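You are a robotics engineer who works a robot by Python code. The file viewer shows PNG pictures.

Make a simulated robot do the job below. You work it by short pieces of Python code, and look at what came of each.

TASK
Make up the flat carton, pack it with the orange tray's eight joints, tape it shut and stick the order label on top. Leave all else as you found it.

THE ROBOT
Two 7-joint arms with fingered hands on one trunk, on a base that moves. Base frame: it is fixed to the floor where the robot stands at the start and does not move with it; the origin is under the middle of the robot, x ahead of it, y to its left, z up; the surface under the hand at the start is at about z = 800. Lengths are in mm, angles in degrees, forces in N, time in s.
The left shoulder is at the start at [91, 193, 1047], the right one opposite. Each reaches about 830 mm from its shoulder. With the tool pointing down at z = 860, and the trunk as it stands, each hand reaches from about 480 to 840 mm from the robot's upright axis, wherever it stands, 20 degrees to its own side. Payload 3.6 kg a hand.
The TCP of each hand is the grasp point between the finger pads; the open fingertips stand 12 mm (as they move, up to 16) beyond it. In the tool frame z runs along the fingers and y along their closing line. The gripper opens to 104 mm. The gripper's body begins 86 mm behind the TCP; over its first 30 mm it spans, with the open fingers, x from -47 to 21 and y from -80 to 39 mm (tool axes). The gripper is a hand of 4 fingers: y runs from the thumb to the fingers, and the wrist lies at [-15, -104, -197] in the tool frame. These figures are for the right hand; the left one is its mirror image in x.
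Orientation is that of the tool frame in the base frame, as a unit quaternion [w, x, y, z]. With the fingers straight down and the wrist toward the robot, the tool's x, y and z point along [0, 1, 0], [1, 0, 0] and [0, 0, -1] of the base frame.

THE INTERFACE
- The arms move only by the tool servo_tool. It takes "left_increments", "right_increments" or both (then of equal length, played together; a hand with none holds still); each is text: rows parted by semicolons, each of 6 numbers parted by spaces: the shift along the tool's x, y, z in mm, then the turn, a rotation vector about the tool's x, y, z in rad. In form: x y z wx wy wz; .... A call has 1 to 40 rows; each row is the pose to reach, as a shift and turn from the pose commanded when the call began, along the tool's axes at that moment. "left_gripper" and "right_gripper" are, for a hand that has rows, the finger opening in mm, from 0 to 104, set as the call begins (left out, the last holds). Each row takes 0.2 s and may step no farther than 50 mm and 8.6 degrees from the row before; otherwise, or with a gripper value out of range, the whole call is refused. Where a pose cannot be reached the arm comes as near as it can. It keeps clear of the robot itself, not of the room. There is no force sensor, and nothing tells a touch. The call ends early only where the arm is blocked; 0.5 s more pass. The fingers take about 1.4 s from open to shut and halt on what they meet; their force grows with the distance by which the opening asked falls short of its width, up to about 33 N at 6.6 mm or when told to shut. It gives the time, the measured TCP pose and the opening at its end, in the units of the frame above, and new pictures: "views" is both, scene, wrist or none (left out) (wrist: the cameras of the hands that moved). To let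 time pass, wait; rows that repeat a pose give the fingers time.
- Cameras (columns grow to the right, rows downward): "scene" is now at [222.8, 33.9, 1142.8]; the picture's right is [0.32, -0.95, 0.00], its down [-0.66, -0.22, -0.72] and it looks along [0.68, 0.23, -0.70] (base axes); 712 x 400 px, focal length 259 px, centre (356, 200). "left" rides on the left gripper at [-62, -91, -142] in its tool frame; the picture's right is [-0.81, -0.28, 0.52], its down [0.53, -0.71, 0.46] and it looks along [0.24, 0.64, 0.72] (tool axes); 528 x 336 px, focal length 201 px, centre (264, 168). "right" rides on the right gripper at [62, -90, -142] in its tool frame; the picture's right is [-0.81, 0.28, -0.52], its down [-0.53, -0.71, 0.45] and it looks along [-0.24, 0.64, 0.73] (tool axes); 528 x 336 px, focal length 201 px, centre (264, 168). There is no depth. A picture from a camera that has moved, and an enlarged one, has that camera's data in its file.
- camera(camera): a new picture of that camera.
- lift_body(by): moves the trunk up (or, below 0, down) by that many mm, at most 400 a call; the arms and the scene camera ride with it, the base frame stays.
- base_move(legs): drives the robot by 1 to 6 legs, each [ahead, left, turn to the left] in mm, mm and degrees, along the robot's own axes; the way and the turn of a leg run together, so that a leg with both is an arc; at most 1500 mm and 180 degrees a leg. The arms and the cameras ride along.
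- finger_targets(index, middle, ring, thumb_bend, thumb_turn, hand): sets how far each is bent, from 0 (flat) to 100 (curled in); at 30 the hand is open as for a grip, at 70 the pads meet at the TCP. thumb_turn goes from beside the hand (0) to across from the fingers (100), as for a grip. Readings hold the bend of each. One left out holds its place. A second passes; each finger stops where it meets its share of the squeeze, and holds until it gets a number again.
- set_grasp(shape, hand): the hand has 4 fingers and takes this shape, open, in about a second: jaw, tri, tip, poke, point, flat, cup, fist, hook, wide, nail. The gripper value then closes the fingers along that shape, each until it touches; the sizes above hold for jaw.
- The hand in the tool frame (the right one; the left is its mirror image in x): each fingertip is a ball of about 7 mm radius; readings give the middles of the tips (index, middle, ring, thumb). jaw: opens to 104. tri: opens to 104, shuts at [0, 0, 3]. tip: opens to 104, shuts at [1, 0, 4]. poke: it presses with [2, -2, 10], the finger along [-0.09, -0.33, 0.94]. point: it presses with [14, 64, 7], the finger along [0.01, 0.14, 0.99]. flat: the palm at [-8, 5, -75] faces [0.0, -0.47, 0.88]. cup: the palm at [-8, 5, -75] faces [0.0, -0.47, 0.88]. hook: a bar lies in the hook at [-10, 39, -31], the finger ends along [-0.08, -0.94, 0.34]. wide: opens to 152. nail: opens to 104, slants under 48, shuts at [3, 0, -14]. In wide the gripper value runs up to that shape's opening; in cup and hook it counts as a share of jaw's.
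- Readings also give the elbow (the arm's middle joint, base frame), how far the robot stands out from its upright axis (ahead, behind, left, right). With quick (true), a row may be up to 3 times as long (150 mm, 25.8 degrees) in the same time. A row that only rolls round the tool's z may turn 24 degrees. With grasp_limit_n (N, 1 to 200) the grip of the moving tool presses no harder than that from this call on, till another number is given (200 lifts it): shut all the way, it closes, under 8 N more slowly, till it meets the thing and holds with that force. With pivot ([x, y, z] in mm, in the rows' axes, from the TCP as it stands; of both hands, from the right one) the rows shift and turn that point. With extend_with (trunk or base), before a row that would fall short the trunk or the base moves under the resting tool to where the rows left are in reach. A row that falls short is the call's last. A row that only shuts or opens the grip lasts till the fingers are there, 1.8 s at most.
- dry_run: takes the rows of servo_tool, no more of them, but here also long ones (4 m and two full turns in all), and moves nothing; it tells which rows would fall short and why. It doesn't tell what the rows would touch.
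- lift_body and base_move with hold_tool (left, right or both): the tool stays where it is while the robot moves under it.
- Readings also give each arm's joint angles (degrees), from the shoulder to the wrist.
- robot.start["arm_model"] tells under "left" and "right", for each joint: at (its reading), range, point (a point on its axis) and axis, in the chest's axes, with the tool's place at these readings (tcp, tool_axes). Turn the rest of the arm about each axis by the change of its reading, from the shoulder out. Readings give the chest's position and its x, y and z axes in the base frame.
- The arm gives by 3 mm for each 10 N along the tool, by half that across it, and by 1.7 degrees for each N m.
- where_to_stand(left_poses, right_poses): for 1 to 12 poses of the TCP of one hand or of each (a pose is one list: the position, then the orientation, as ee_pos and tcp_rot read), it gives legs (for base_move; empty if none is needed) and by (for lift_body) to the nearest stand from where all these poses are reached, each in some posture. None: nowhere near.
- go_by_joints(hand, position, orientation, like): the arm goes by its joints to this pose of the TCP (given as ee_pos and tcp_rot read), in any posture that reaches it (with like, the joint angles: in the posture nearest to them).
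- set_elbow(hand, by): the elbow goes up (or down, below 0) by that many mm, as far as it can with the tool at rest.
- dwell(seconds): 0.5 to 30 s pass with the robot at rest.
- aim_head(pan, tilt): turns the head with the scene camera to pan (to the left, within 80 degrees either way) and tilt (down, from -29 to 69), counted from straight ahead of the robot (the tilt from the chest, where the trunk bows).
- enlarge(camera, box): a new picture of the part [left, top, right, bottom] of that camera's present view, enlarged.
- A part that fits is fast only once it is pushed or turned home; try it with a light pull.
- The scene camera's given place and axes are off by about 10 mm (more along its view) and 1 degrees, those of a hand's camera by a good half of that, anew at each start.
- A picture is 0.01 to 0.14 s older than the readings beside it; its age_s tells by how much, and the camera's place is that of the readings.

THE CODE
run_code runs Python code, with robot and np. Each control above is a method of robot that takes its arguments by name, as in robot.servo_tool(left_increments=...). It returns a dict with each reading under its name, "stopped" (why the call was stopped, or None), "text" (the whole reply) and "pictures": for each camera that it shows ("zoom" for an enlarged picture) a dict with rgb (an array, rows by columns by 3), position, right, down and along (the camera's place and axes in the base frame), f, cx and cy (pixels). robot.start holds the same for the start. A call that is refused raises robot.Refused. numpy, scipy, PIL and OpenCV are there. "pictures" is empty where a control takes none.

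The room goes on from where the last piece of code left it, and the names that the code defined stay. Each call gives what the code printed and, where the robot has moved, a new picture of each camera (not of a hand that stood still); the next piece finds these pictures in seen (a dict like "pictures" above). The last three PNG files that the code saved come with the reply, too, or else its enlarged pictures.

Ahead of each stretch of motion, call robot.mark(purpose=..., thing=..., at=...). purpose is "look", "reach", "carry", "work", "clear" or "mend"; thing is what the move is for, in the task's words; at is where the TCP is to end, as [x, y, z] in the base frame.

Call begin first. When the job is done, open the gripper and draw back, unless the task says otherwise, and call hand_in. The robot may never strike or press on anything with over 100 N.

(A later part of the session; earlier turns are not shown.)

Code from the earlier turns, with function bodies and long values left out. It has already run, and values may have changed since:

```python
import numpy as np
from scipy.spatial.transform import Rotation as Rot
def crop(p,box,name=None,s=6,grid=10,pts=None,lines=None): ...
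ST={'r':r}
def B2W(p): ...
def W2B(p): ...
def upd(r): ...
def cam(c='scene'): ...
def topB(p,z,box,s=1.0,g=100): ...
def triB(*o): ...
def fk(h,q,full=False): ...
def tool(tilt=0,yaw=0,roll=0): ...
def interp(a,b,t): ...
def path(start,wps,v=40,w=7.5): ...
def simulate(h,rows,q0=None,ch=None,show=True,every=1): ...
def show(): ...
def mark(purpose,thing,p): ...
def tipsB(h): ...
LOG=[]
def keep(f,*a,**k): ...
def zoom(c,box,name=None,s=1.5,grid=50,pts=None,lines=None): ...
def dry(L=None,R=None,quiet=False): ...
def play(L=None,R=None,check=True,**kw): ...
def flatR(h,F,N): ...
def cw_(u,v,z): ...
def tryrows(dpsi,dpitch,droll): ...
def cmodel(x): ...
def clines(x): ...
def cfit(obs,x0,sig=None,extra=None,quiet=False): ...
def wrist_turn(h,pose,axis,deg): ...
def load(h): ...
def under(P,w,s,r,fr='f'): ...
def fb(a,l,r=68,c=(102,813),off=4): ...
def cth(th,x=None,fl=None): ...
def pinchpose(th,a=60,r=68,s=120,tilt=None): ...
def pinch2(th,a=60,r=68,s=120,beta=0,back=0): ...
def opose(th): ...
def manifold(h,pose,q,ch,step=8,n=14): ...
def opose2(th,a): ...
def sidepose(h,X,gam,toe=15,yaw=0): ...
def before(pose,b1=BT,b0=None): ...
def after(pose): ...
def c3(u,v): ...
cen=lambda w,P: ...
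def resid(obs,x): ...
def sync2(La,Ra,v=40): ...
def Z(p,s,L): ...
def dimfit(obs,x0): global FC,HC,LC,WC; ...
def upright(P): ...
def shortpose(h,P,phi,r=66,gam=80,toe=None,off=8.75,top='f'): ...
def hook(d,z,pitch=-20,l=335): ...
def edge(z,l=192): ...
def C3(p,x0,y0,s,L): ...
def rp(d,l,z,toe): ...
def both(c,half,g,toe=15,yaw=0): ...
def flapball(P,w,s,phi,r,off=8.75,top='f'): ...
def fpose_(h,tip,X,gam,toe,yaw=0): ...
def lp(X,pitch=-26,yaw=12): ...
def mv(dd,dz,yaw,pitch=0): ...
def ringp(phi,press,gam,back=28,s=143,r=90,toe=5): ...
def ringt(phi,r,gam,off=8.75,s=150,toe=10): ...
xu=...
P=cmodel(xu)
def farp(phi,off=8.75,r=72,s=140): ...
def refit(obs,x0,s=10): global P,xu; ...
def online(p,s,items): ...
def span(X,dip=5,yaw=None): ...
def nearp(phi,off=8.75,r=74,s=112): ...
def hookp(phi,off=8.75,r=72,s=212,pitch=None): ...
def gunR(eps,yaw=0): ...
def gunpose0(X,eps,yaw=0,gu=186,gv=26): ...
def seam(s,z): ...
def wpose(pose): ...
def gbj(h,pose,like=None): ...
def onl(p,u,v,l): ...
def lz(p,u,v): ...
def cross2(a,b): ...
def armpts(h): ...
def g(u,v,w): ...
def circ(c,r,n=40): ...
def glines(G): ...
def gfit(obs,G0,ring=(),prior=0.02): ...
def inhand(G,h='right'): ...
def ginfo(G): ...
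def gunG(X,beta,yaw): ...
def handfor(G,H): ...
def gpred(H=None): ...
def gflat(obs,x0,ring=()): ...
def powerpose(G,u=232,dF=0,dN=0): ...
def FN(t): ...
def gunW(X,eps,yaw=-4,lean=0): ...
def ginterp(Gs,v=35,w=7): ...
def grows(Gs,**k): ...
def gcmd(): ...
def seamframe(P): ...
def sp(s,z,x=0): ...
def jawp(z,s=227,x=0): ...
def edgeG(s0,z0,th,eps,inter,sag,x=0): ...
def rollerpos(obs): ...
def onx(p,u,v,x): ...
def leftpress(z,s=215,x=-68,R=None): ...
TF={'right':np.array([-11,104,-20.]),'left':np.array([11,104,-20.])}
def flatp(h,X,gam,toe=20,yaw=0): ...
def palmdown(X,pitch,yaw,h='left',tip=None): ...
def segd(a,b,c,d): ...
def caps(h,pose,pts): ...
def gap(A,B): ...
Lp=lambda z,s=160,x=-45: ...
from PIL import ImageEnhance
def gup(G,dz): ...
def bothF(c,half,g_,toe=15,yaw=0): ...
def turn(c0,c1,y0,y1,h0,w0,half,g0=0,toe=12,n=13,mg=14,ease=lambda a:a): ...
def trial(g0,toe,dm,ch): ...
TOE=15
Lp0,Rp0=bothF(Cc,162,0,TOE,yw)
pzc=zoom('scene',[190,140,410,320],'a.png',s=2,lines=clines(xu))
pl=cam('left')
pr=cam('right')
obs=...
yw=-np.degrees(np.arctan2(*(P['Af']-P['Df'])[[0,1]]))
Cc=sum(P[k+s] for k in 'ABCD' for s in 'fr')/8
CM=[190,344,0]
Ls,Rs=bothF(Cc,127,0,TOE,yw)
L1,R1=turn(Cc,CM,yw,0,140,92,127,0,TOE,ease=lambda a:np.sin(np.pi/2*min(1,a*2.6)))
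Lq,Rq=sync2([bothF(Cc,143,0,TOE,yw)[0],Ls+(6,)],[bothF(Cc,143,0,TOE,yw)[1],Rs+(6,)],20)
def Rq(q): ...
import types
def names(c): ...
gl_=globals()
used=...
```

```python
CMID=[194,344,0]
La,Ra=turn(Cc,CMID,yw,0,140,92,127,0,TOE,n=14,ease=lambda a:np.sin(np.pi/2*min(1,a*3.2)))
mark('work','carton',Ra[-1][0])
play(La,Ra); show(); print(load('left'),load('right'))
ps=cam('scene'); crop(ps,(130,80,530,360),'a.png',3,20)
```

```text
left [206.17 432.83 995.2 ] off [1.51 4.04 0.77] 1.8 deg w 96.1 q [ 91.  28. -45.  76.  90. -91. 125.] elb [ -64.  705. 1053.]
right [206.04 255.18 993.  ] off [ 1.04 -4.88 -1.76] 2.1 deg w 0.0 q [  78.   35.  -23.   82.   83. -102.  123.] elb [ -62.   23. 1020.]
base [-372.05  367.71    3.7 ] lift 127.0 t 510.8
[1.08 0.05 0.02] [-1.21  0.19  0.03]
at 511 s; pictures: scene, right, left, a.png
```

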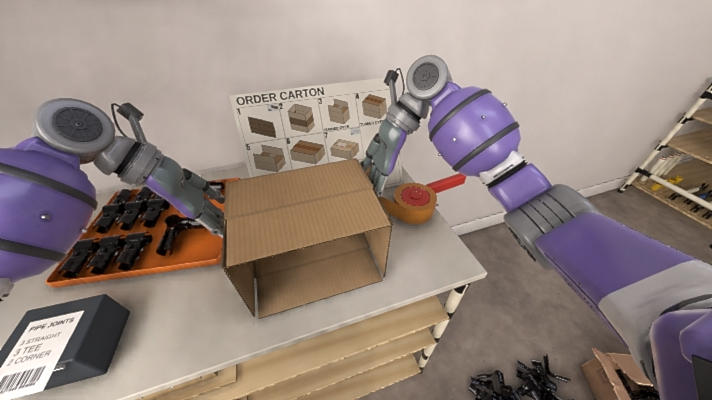

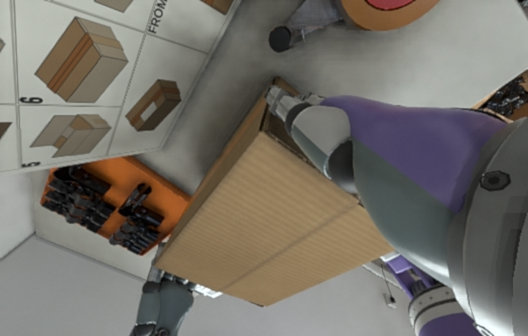

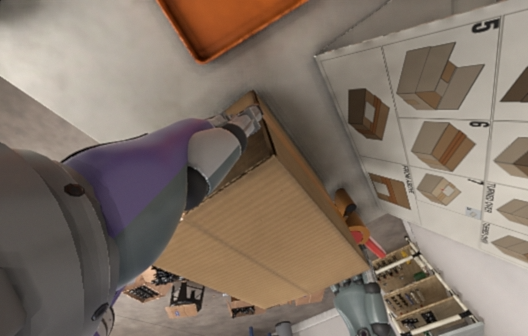

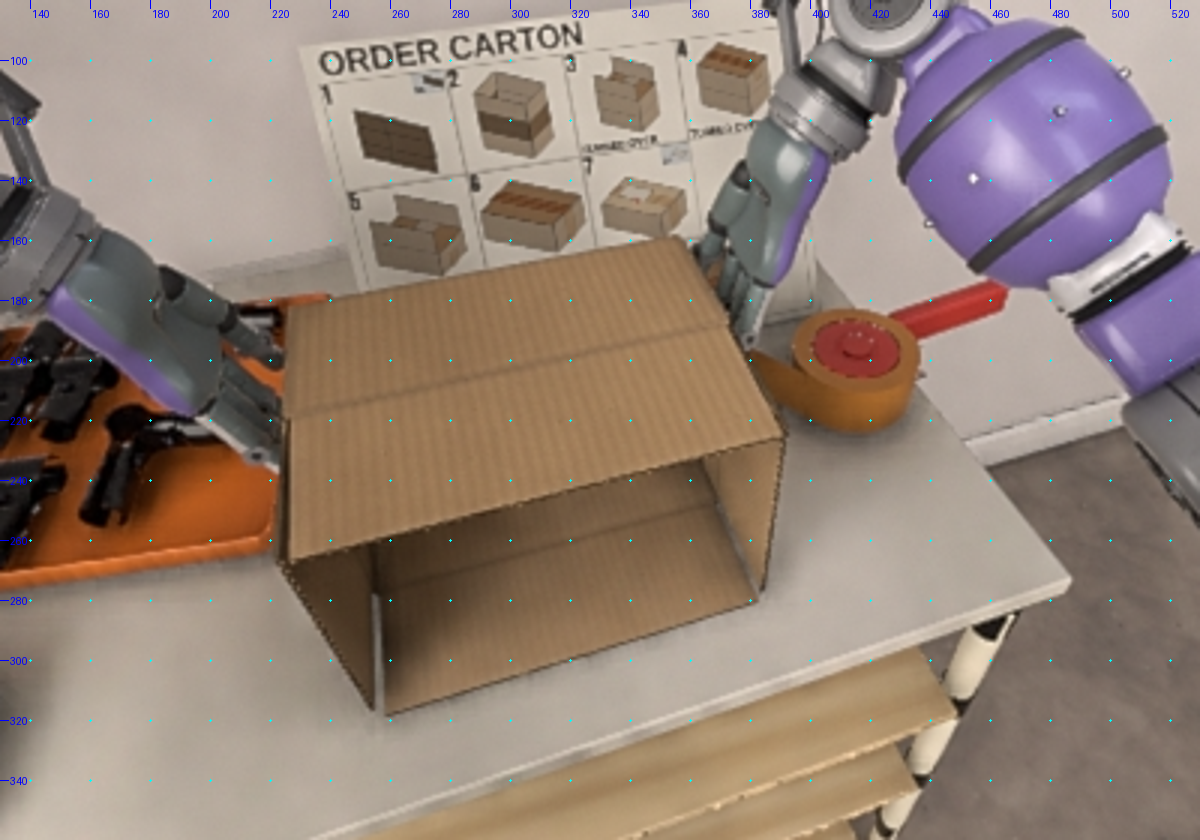

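```python
c1=np.array([194,344,893.]); G2=2
seq=[bothF(c1,127,90,TOE,0),bothF(c1,142,90,TOE,0),bothF(c1+[0,0,3],155,86,TOE,0)]+[bothF(c1+[0,0,3],157,a,TOE,0) for a in np.linspace(79,9,11)]+[bothF(c1,152,G2,TOE,0),bothF(c1,141,G2,TOE,0),bothF(c1,134,G2,TOE,0),bothF(c1,127,G2,TOE,0)]
La=[s[0] for s in seq]; Ra=[s[1] for s in seq]
CEND=[160,336,0]
Lb,Rb=turn(c1,CEND,0,-1,92,52,127,G2,TOE,n=14,mg=12,ease=lambda a:a**2.2)
print(dry(La+Lb,Ra+Rb,True))
simulate('left',La+Lb,every=3); simulate('right',Ra+Rb,every=3);
```

```text
True
0 [205. 428. 990.] err 0 0 q [ 89.  28. -44.  77.  90. -90. 125.] elb [ -63.  705. 1048.] wr [ 190.  596. 1136.]
3 [186. 458. 993.] err 0 0 q [ 83.  36. -41.  90.  88. -83. 122.] elb [-100.  746. 1034.] wr [ 144.  626. 1134.]
6 [152. 458. 984.] err 0 0 q [ 68.  46. -37. 111.  77. -64. 118.] elb [-163.  783. 1007.] wr [  62.  626. 1100.]
9 [123. 458. 963.] err 0 0 q [ 51.  51. -34. 122.  62. -41. 111.] elb [-227.  801.  986.] wr [  -3.  626. 1039.]
12 [104. 458. 933.] err 0 0 q [ 37.  51. -34. 120.  49. -15.  98.] elb [-275.  797.  965.] wr [-41. 626. 959.]
15 [ 98. 442. 907.] err 0 0 q [ 35.  47. -41. 113.  43.   4.  88.] elb [-279.  780.  946.] wr [-49. 611. 898.]
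18 [ 98. 428. 912.] err 0 0 q [ 34.  44. -38. 114.  42.   0.  87.] elb [-281.  767.  934.] wr [-49. 596. 902.]
21 [107. 428. 966.] err 0 0 q [ 38.  41. -26. 126.  48. -35. 100.] elb [-262.  760.  931.] wr [ -34.  597. 1005.]
24 [123. 427. 994.] err 0 0 q [ 52.  40. -26. 124.  58. -59. 114.] elb [-201.  758.  952.] wr [   3.  597. 1078.]
27 [ 143.  425. 1000.] err 0 0 q [ 66.  36. -29. 114.  70. -76. 122.] elb [-145.  743.  977.] wr [  58.  595. 1119.]
30 [164. 422. 983.] err 0 0 q [ 75.  30. -33.  97.  79. -88. 126.] elb [-104.  717.  997.] wr [ 124.  591. 1124.]
32 [176. 420. 954.] err 0 0 q [ 79.  25. -36.  83.  83. -94. 126.] elb [ -83.  694. 1005.] wr [ 169.  588. 1101.]
0 [205. 260. 990.] err 0 0 q [  77.   35.  -22.   83.   84. -100.  123.] elb [ -64.   24. 1015.] wr [ 190.   91. 1136.]
3 [186. 230. 993.] err 0 0 q [ 68.  41. -16.  94.  84. -94. 118.] elb [-103.  -11. 1001.] wr [ 144.   62. 1134.]
6 [152. 230. 984.] err 0 0 q [ 47.  46.  -6. 114.  78. -76. 109.] elb [-177.  -38.  970.] wr [  62.   62. 1100.]
9 [123. 230. 963.] err 0 0 q [ 26.  43.   4. 124.  71. -56.  92.] elb [-257.  -33.  938.] wr [  -3.   62. 1039.]
12 [104. 230. 933.] err 0 0 q [ 12.  35.   6. 121.  80. -35.  57.] elb [-319.   -7.  916.] wr [-41.  62. 959.]
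15 [ 98. 246. 907.] err 0 0 q [ 11.  25.   4. 114. 101. -31.  17.] elb [-336.   40.  890.] wr [-49.  78. 897.]
18 [ 98. 260. 912.] err 0 0 q [ 12.  26.   2. 116.  98. -28.  20.] elb [-334.   39.  890.] wr [-49.  92. 902.]
21 [106. 260. 966.] err 0 0 q [ 18.  38.   2. 129.  63. -40.  83.] elb [-291.  -16.  921.] wr [ -36.   92. 1005.]
24 [122. 259. 994.] err 0 0 q [ 34.  43.  -1. 128.  66. -63. 106.] elb [-226.  -30.  942.] wr [  -1.   92. 1078.]
27 [ 141.  257. 1000.] err 0 0 q [ 50.  44.  -8. 119.  75. -79. 118.] elb [-164.  -30.  970.] wr [  53.   90. 1119.]
30 [161. 254. 983.] err 0 0 q [ 63.  41. -16. 103.  83. -92. 124.] elb [-119.  -12.  987.] wr [ 116.   87. 1124.]
32 [173. 252. 954.] err 0 0 q [ 68.  38. -20.  90.  85. -98. 125.] elb [-96.   5. 992.] wr [ 160.   84. 1101.]
at 511 s; pictures: scene
```

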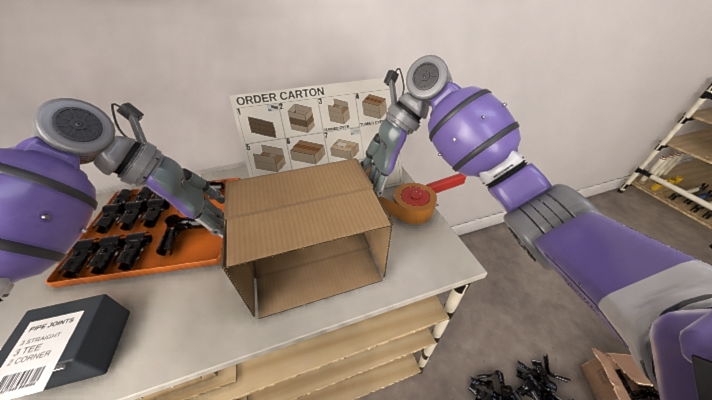

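```python
G2=6
seq=[bothF(c1,127,90,TOE,0),bothF(c1,140,90,TOE,0),bothF(c1+[0,0,3],154,86,TOE,0)]+[bothF(c1+[0,0,3],157,a,TOE,0) for a in np.linspace(79,12,10)]+[bothF(c1,152,G2,TOE,0),bothF(c1,141,G2,TOE,0),bothF(c1,134,G2,TOE,0),bothF(c1,127,G2,TOE,0)]
La=[s[0] for s in seq]; Ra=[s[1] for s in seq]
mark('reach','carton',Ra[-1][0])
play(La,Ra); show(); print(load('left'),load('right'))
ps=cam('scene'); crop(ps,(130,80,530,360),'a.png',3,20,pts=[B2W([194+a,344+b,801+c]) for a in (-52,50) for b in (-131,131) for c in (0,183)])
```

```text
left [100.2  431.66 914.4 ] off [0.79 4.64 0.23] 1.3 deg w 0.5 q [ 32.  42. -34. 116.  43.  -6.  87.] elb [-288.  765.  929.]
right [ 99.88 254.26 913.4 ] off [ 0.95 -5.8  -0.65] 1.5 deg w 0.0 q [ 11.  27.   2. 118.  88. -28.  33.] elb [-334.   34.  895.]
base [-372.05  367.71    3.7 ] lift 127.0 t 514.8
[ 0.17 -0.02  0.71] [-0.05 -0.02 -0.86]
at 515 s; pictures: scene, right, left, a.png
```

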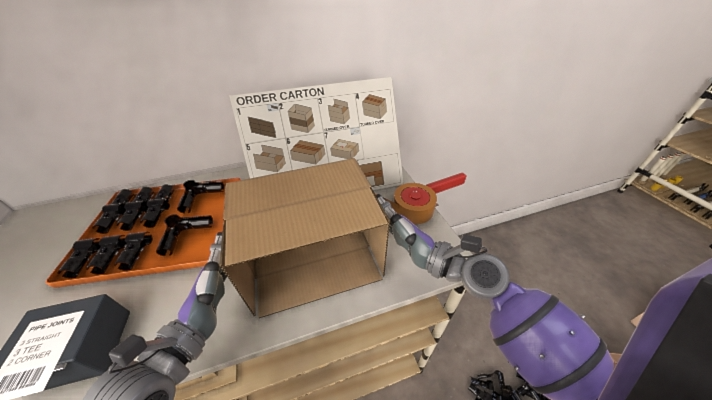

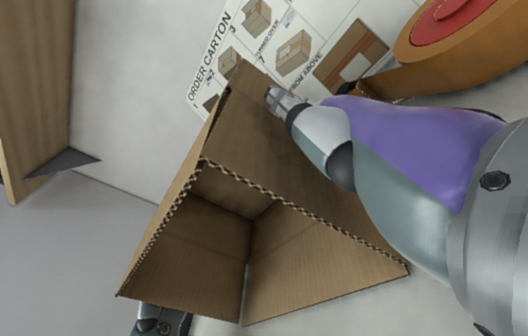

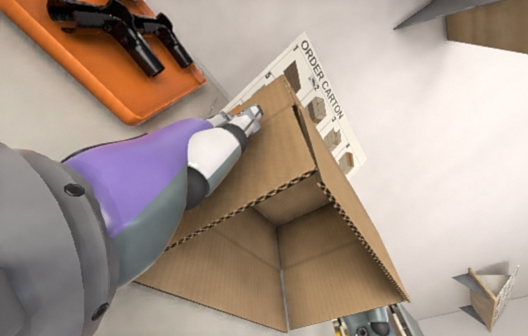

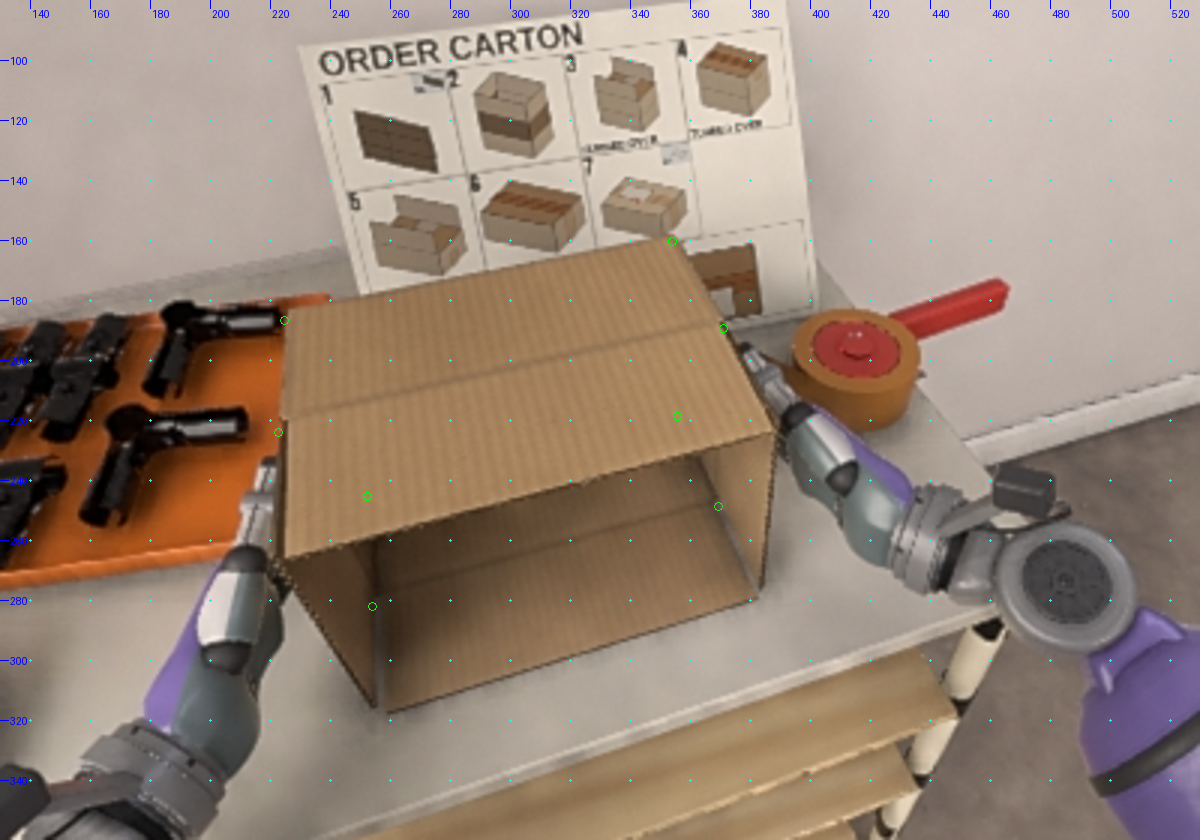

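```python
Lb,Rb=turn(c1,CEND,0,-1,92,58,127,G2,TOE,n=14,mg=12,ease=lambda a:a**2.2)
mark('work','carton',Rb[-1][0])
play(Lb,Rb); show(); print(load('left'),load('right'))
pz=zoom('scene',[190,140,430,330],'a.png',s=2,pts=[B2W([160+a,336+b,806+c]) for a in (-91,91) for b in (-131,131) for c in (0,103,193)])
```

```text
left [182.95 426.49 957.7 ] off [ 0.43  6.93 -1.38] 2.3 deg w 0.5 q [ 83.  24. -38.  77.  84. -97. 126.] elb [ -72.  691. 1022.]
right [178.49 245.79 956.7 ] off [-1.09 -5.91 -2.38] 1.9 deg w 0.0 q [  72.   38.  -23.   85.   86. -102.  125.] elb [ -81.    8. 1010.]
base [-372.05  367.71    3.7 ] lift 127.0 t 518.2
[ 1.33 -0.07 -0.17] [-1.08 -0.03  0.28]
at 518 s; pictures: scene, right, left, a.png
```

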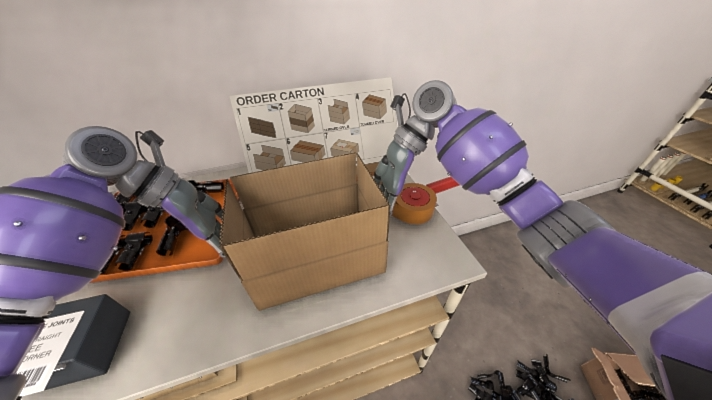

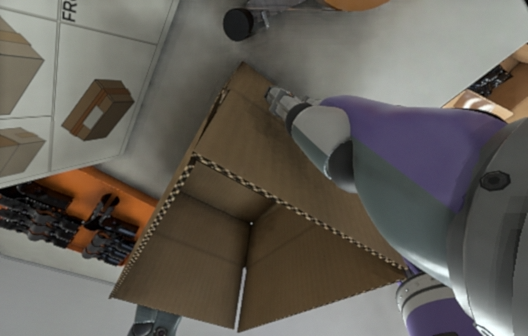

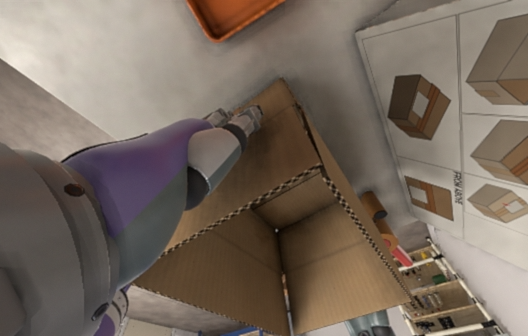

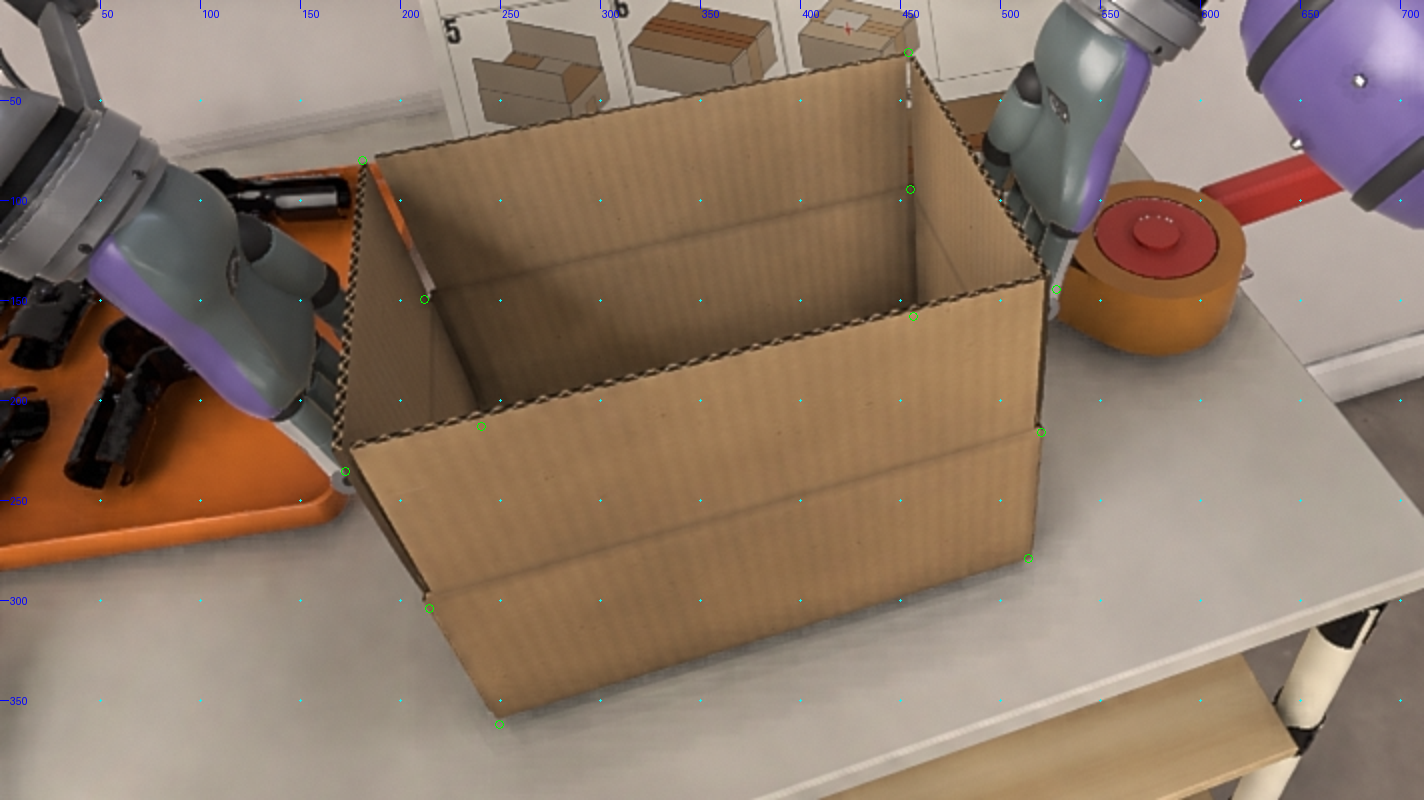

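```python
c2=np.array([160,336,857.])
seq=[bothF(c2,127,96,TOE,-1),bothF(c2,138,96,TOE,-1),bothF(c2+[0,0,5],156,95,TOE,-1)]
La=[s[0] for s in seq]; Ra=[s[1] for s in seq]
Lr=La+path(La[-1],[(La[-1][0]+[0,20,70],La[-1][1]),(np.array([190,545,1110.]),interp(La[-1],(0*c2,tool(0,60)),0.6)[1])])
Rr=Ra+path(Ra[-1],[flatp('right',[150,165,960],85,TOE,0)],25)
print(dry(Lr,Rr,True)); o=simulate('left',Lr,every=3)
print([ (r[0]+r[1]@TF['left']).round(0) for r in Lr])
mark('clear','carton',Lr[-1][0])
play(Lr,Rr); show()
upd(robot.aim_head(pan=22,tilt=42));
pt1=zoom('scene',[250,120,450,260],'a.png',s=2)
```

```text
True
0 [183. 420. 952.] err 0 0 q [ 82.  24. -38.  77.  85. -95. 126.] elb [ -73.  687. 1015.] wr [ 186.  588. 1100.]
3 [181. 459. 992.] err 0 0 q [  84.   28.  -35.   78.   89. -100.  126.] elb [ -74.  709. 1034.] wr [ 182.  627. 1140.]
6 [ 184.  490. 1051.] err 0 0 q [  97.   28.  -39.   77.   85. -111.  124.] elb [ -52.  712. 1091.] wr [ 185.  622. 1232.]
9 [ 188.  523. 1086.] err 0 0 q [ 117.   32.  -63.   75.   88. -111.  117.] elb [ -47.  724. 1179.] wr [ 179.  590. 1300.]
11 [ 190.  545. 1110.] err 0 0 q [ 129.   32.  -77.   76.   87. -110.  112.] elb [ -52.  721. 1228.] wr [ 169.  564. 1332.]
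[array([162., 463., 857.]), array([162., 474., 857.]), array([163., 492., 862.]), array([163., 502., 897.]), array([163., 512., 932.]), array([169., 534., 949.]), array([176., 555., 967.]), array([184., 575., 986.]), array([ 191.,  594., 1006.]), array([ 198.,  611., 1028.]), array([ 205.,  628., 1050.]), array([ 212.,  642., 1073.])]
left [ 191.64  546.42 1110.3 ] off [1.64 1.42 0.3 ] 0.4 deg w 0.5 q [ 129.   32.  -77.   76.   87. -110.  112.] elb [ -53.  722. 1232.]
right [ 151.95  206.16 1057.9 ] off [-0.58 -1.9   0.55] 0.1 deg w 0.0 q [  74.   49.  -17.   98.   96. -100.  128.] elb [-106.  -43. 1044.]
base [-372.05  367.71    3.7 ] lift 127.0 t 521.8
at 523 s; pictures: scene, right, left, a.png
```

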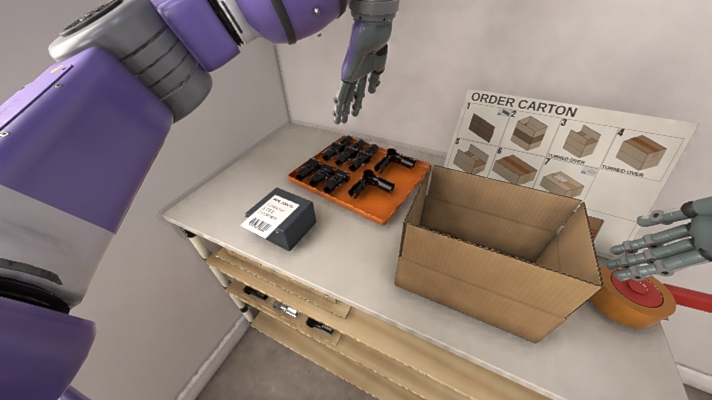

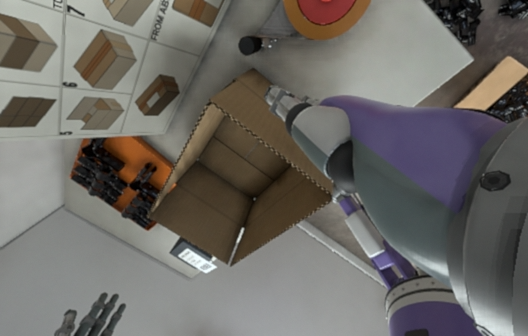

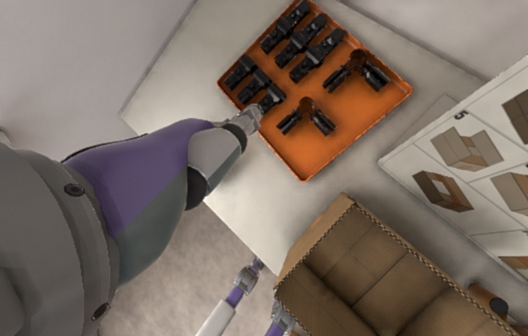

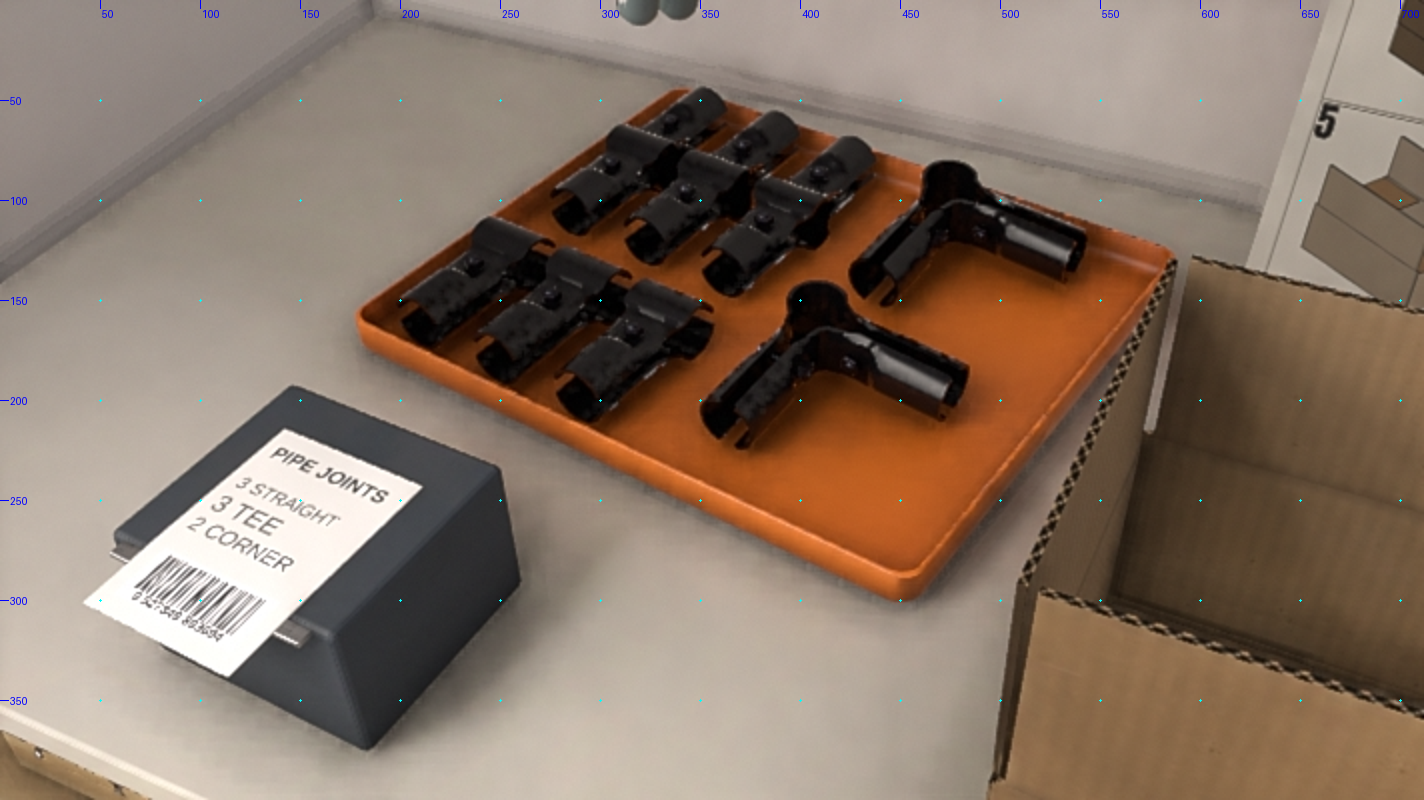

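```python
pt2=zoom('left',[205,0,425,150],'b.png',s=2.6); print(pt2['rgb'].shape, W2B(pt2['position']))
pt3=zoom('scene',[290,130,425,205],'a.png',s=2.1)
```

```text
(336, 528, 3) [ 242.24  522.99 1283.61]
at 523 s; pictures: b.png, a.png
```

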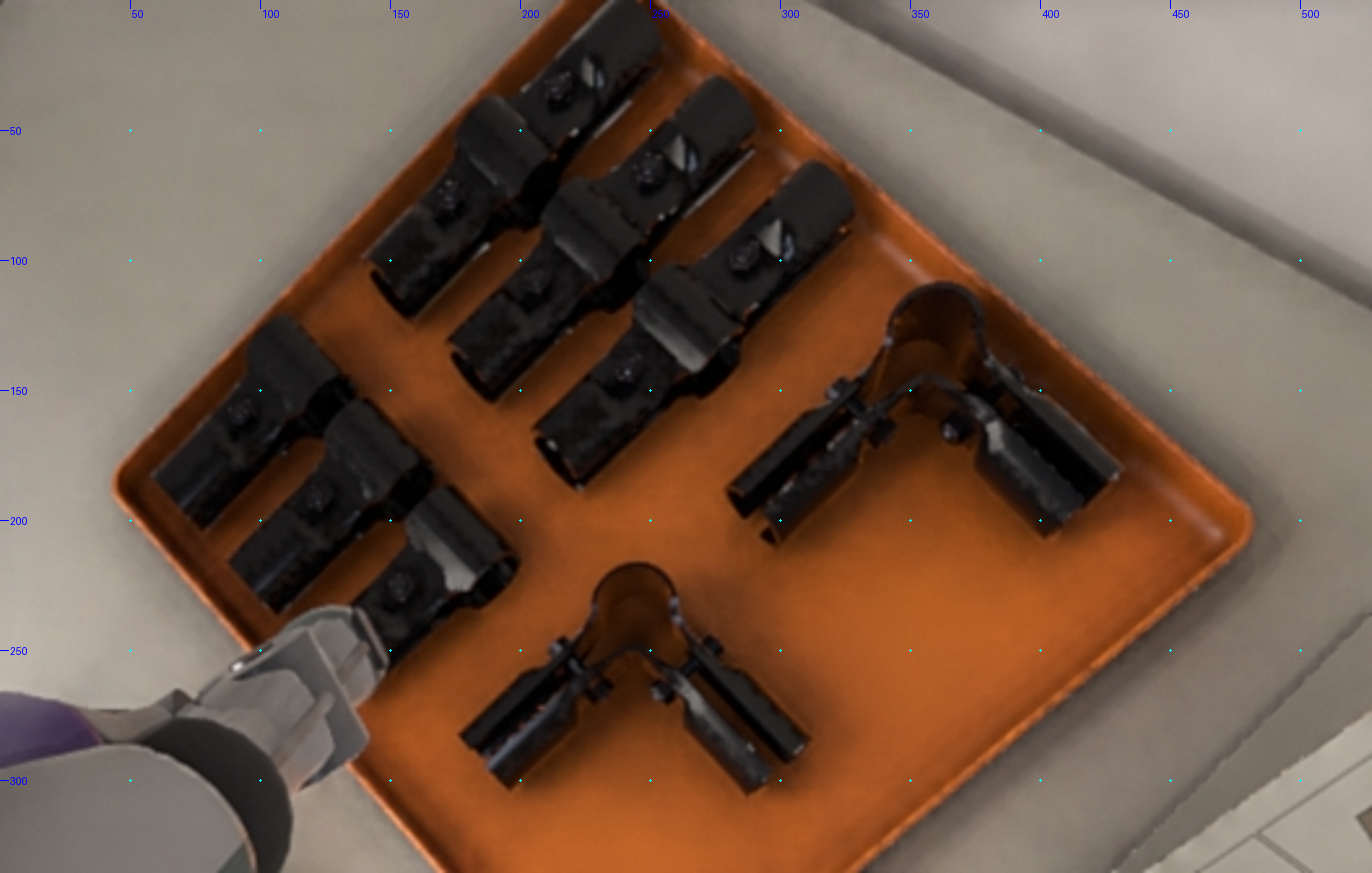

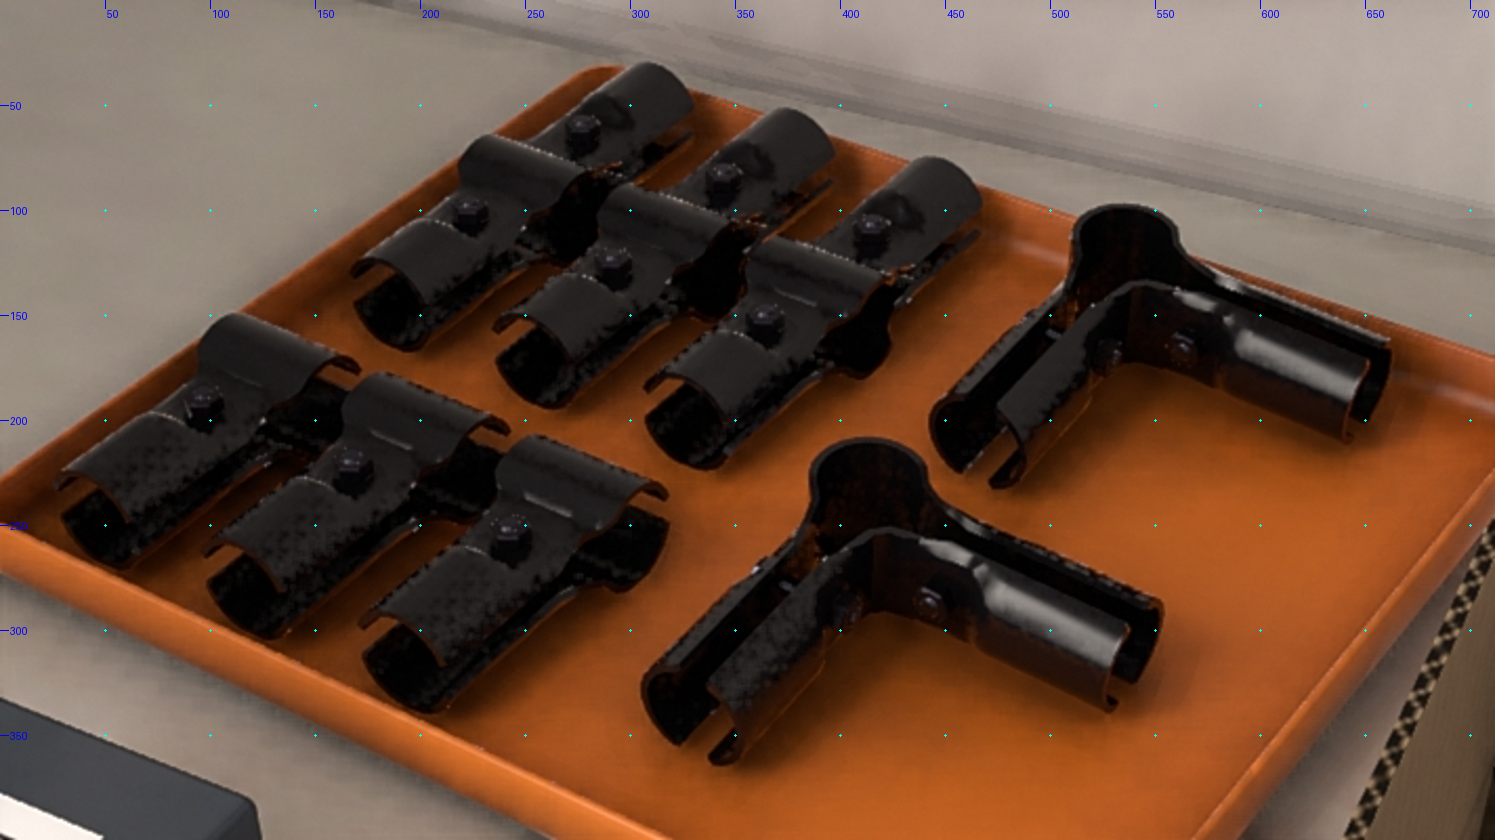

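```python
def T2(a,b): return triB((pt3,a[0]/2.1,a[1]/2.1),(pt2,b[0]/2.6,b[1]/2.6))
for n,a,b in [('T1 bolt',(203,397),(240,410)),('T2 bolt',(352,461),(317,493)),('T3 bolt',(509,528),(399,583)),('S1 f',(470,208),(448,196)),('S1 b',(583,127),(562,85)),('S2 f',(613,259),(533,281)),('S2 b',(723,172),(650,168)),('S3 f',(765,315),(624,368)),('S3 b',(872,224),(744,253)),('C1 ring',(868,470),(636,597)),('C2 ring',(1125,232),(936,318)),('C1 r end',(1162,603),(810,741)),('C2 r end',(1391,345),(1124,468))]:
    print(n,T2(a,b))
a=topB(pt2,822,(200,580,490,900),2.5,50); a=ImageEnhance.Brightness(a).enhance(1.6); a.save('a.png')
b=topB(pt3,822,(200,580,490,900),2.5,50); b=ImageEnhance.Brightness(b).enhance(1.6); b.save('b.png')
```

```text
T1 bolt (array([328. , 842. , 831.6]), [0.9, 0.9])
T2 bolt (array([319.4, 788.3, 831.5]), [0.3, 0.3])
T3 bolt (array([310. , 733.8, 832.1]), [0.2, 0.2])
S1 f (array([445.5, 821.2, 832.9]), [0.6, 0.6])
S1 b (array([505.4, 812.1, 830.9]), [1.8, 1.8])
S2 f (array([434.7, 766.1, 835.1]), [0.4, 0.4])
S2 b (array([493.4, 756.7, 834.5]), [1.5, 1.5])
S3 f (array([425.9, 712.3, 835.2]), [0.1, 0.1])
S3 b (array([484.5, 703.2, 834.6]), [0.7, 0.7])
C1 ring (array([355.6, 648.5, 846. ]), [1.0, 1.0])
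C2 ring (array([492.3, 625.9, 846.9]), [0.7, 0.7])
C1 r end (array([353.8, 565.3, 830. ]), [0.3, 0.3])
C2 r end (array([490.1, 543.1, 831.5]), [0.9, 0.9])
at 523 s; pictures: a.png, b.png
```

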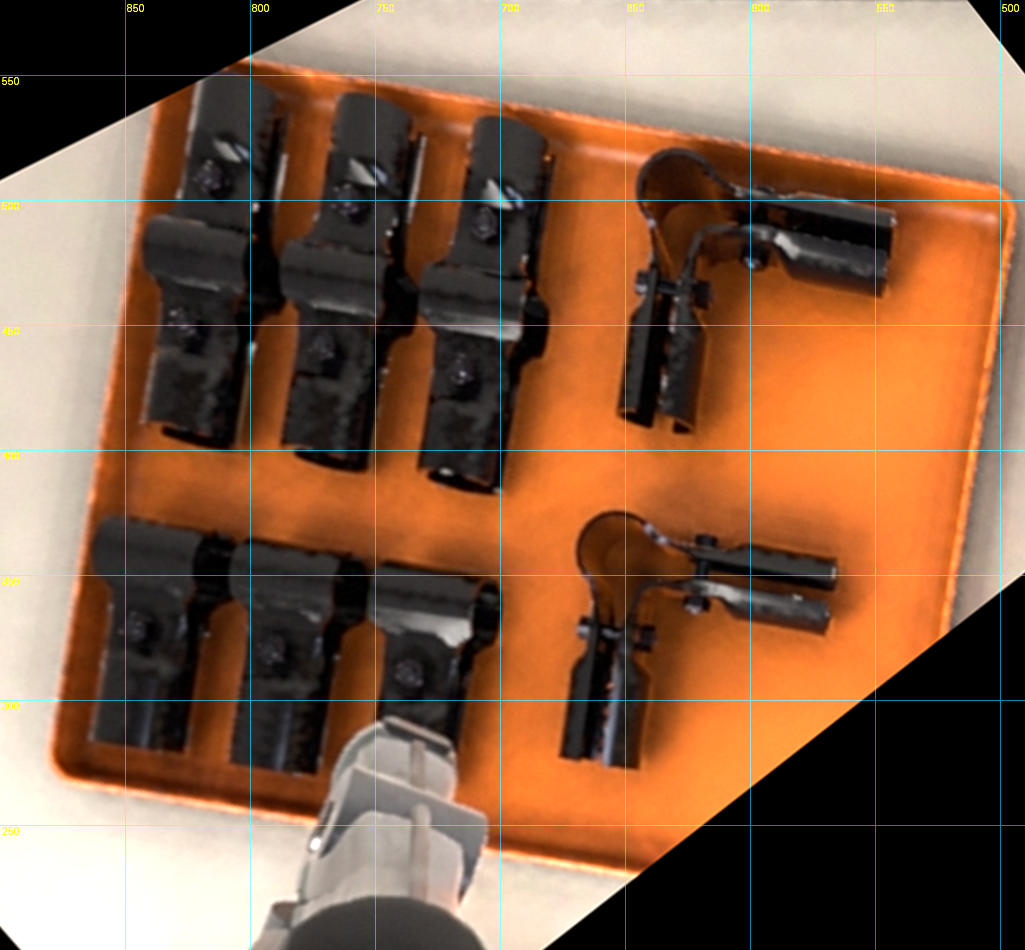

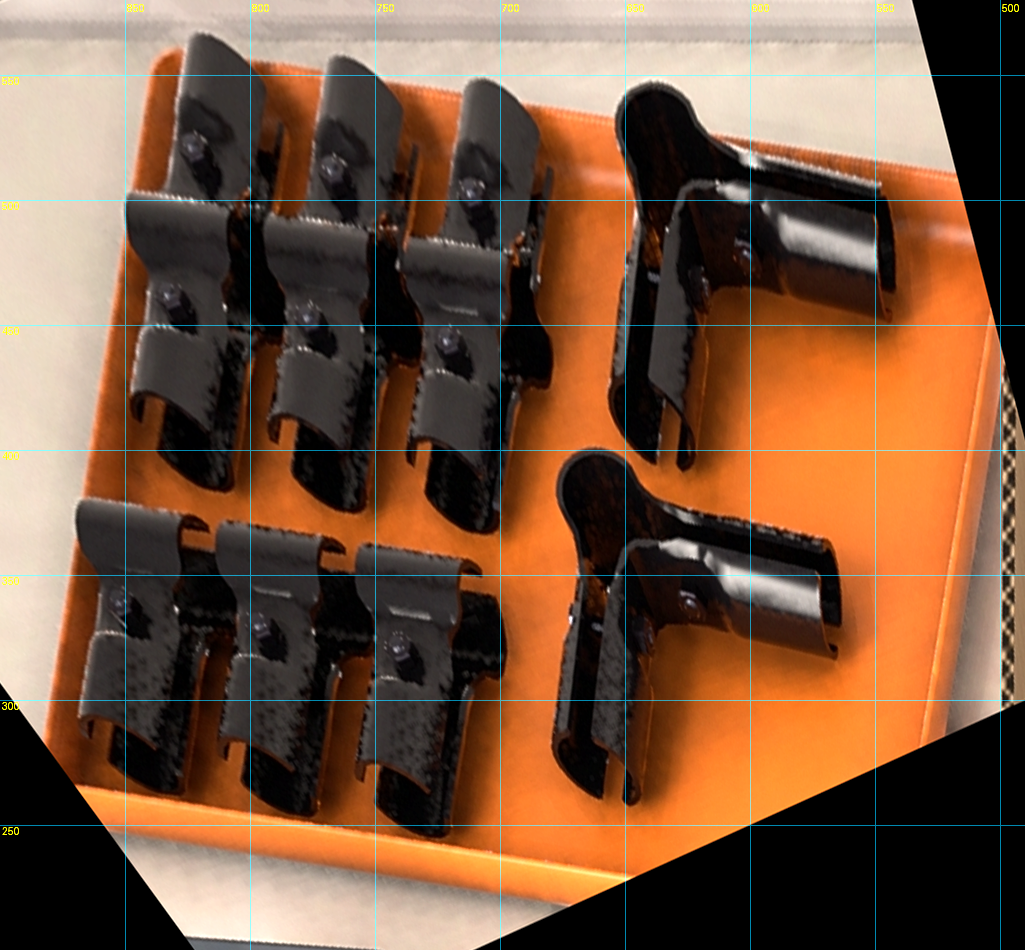

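```python
print({k:v for k,v in robot.start.items() if k in ('stands out','trunk travel left (down, up)','chest position')})
so=[eval(ln.split(':')[1]) for t in LOG for ln in t.split('\n') if ln.startswith('stands out')]
so=np.array(so); print(so.min(0),so.max(0))
q=np.array(ST['r']['left_joint angles']); Pq,Rt,pp,axs=fk('left',q,True)
print('q7 axis in tool',(Rt.T@axs[6]).round(2),'pts',[(Rt.T@(p-Pq)).round(0) for p in pp[4:]])
pr=cam('right'); pl=cam('left')
zoom('left',[180,220,360,336],'a.png',s=2); zoom('right',[280,170,500,336],'b.png',s=2);
```

```text
{'trunk travel left (down, up)': [-275.0, 261.0], 'stands out': [625.0, 288.0, 563.0, 430.0], 'chest position': [74.9, 0.7, 1058.9]}
[539. 260. 260. 260.] [817. 277. 539. 575.]
q7 axis in tool [-0.  -0.6 -0.8] pts [array([ 186.,  -10., -185.]), array([  15., -104., -197.]), array([  15.,  -71., -153.])]
at 523 s; pictures: a.png, b.png
```

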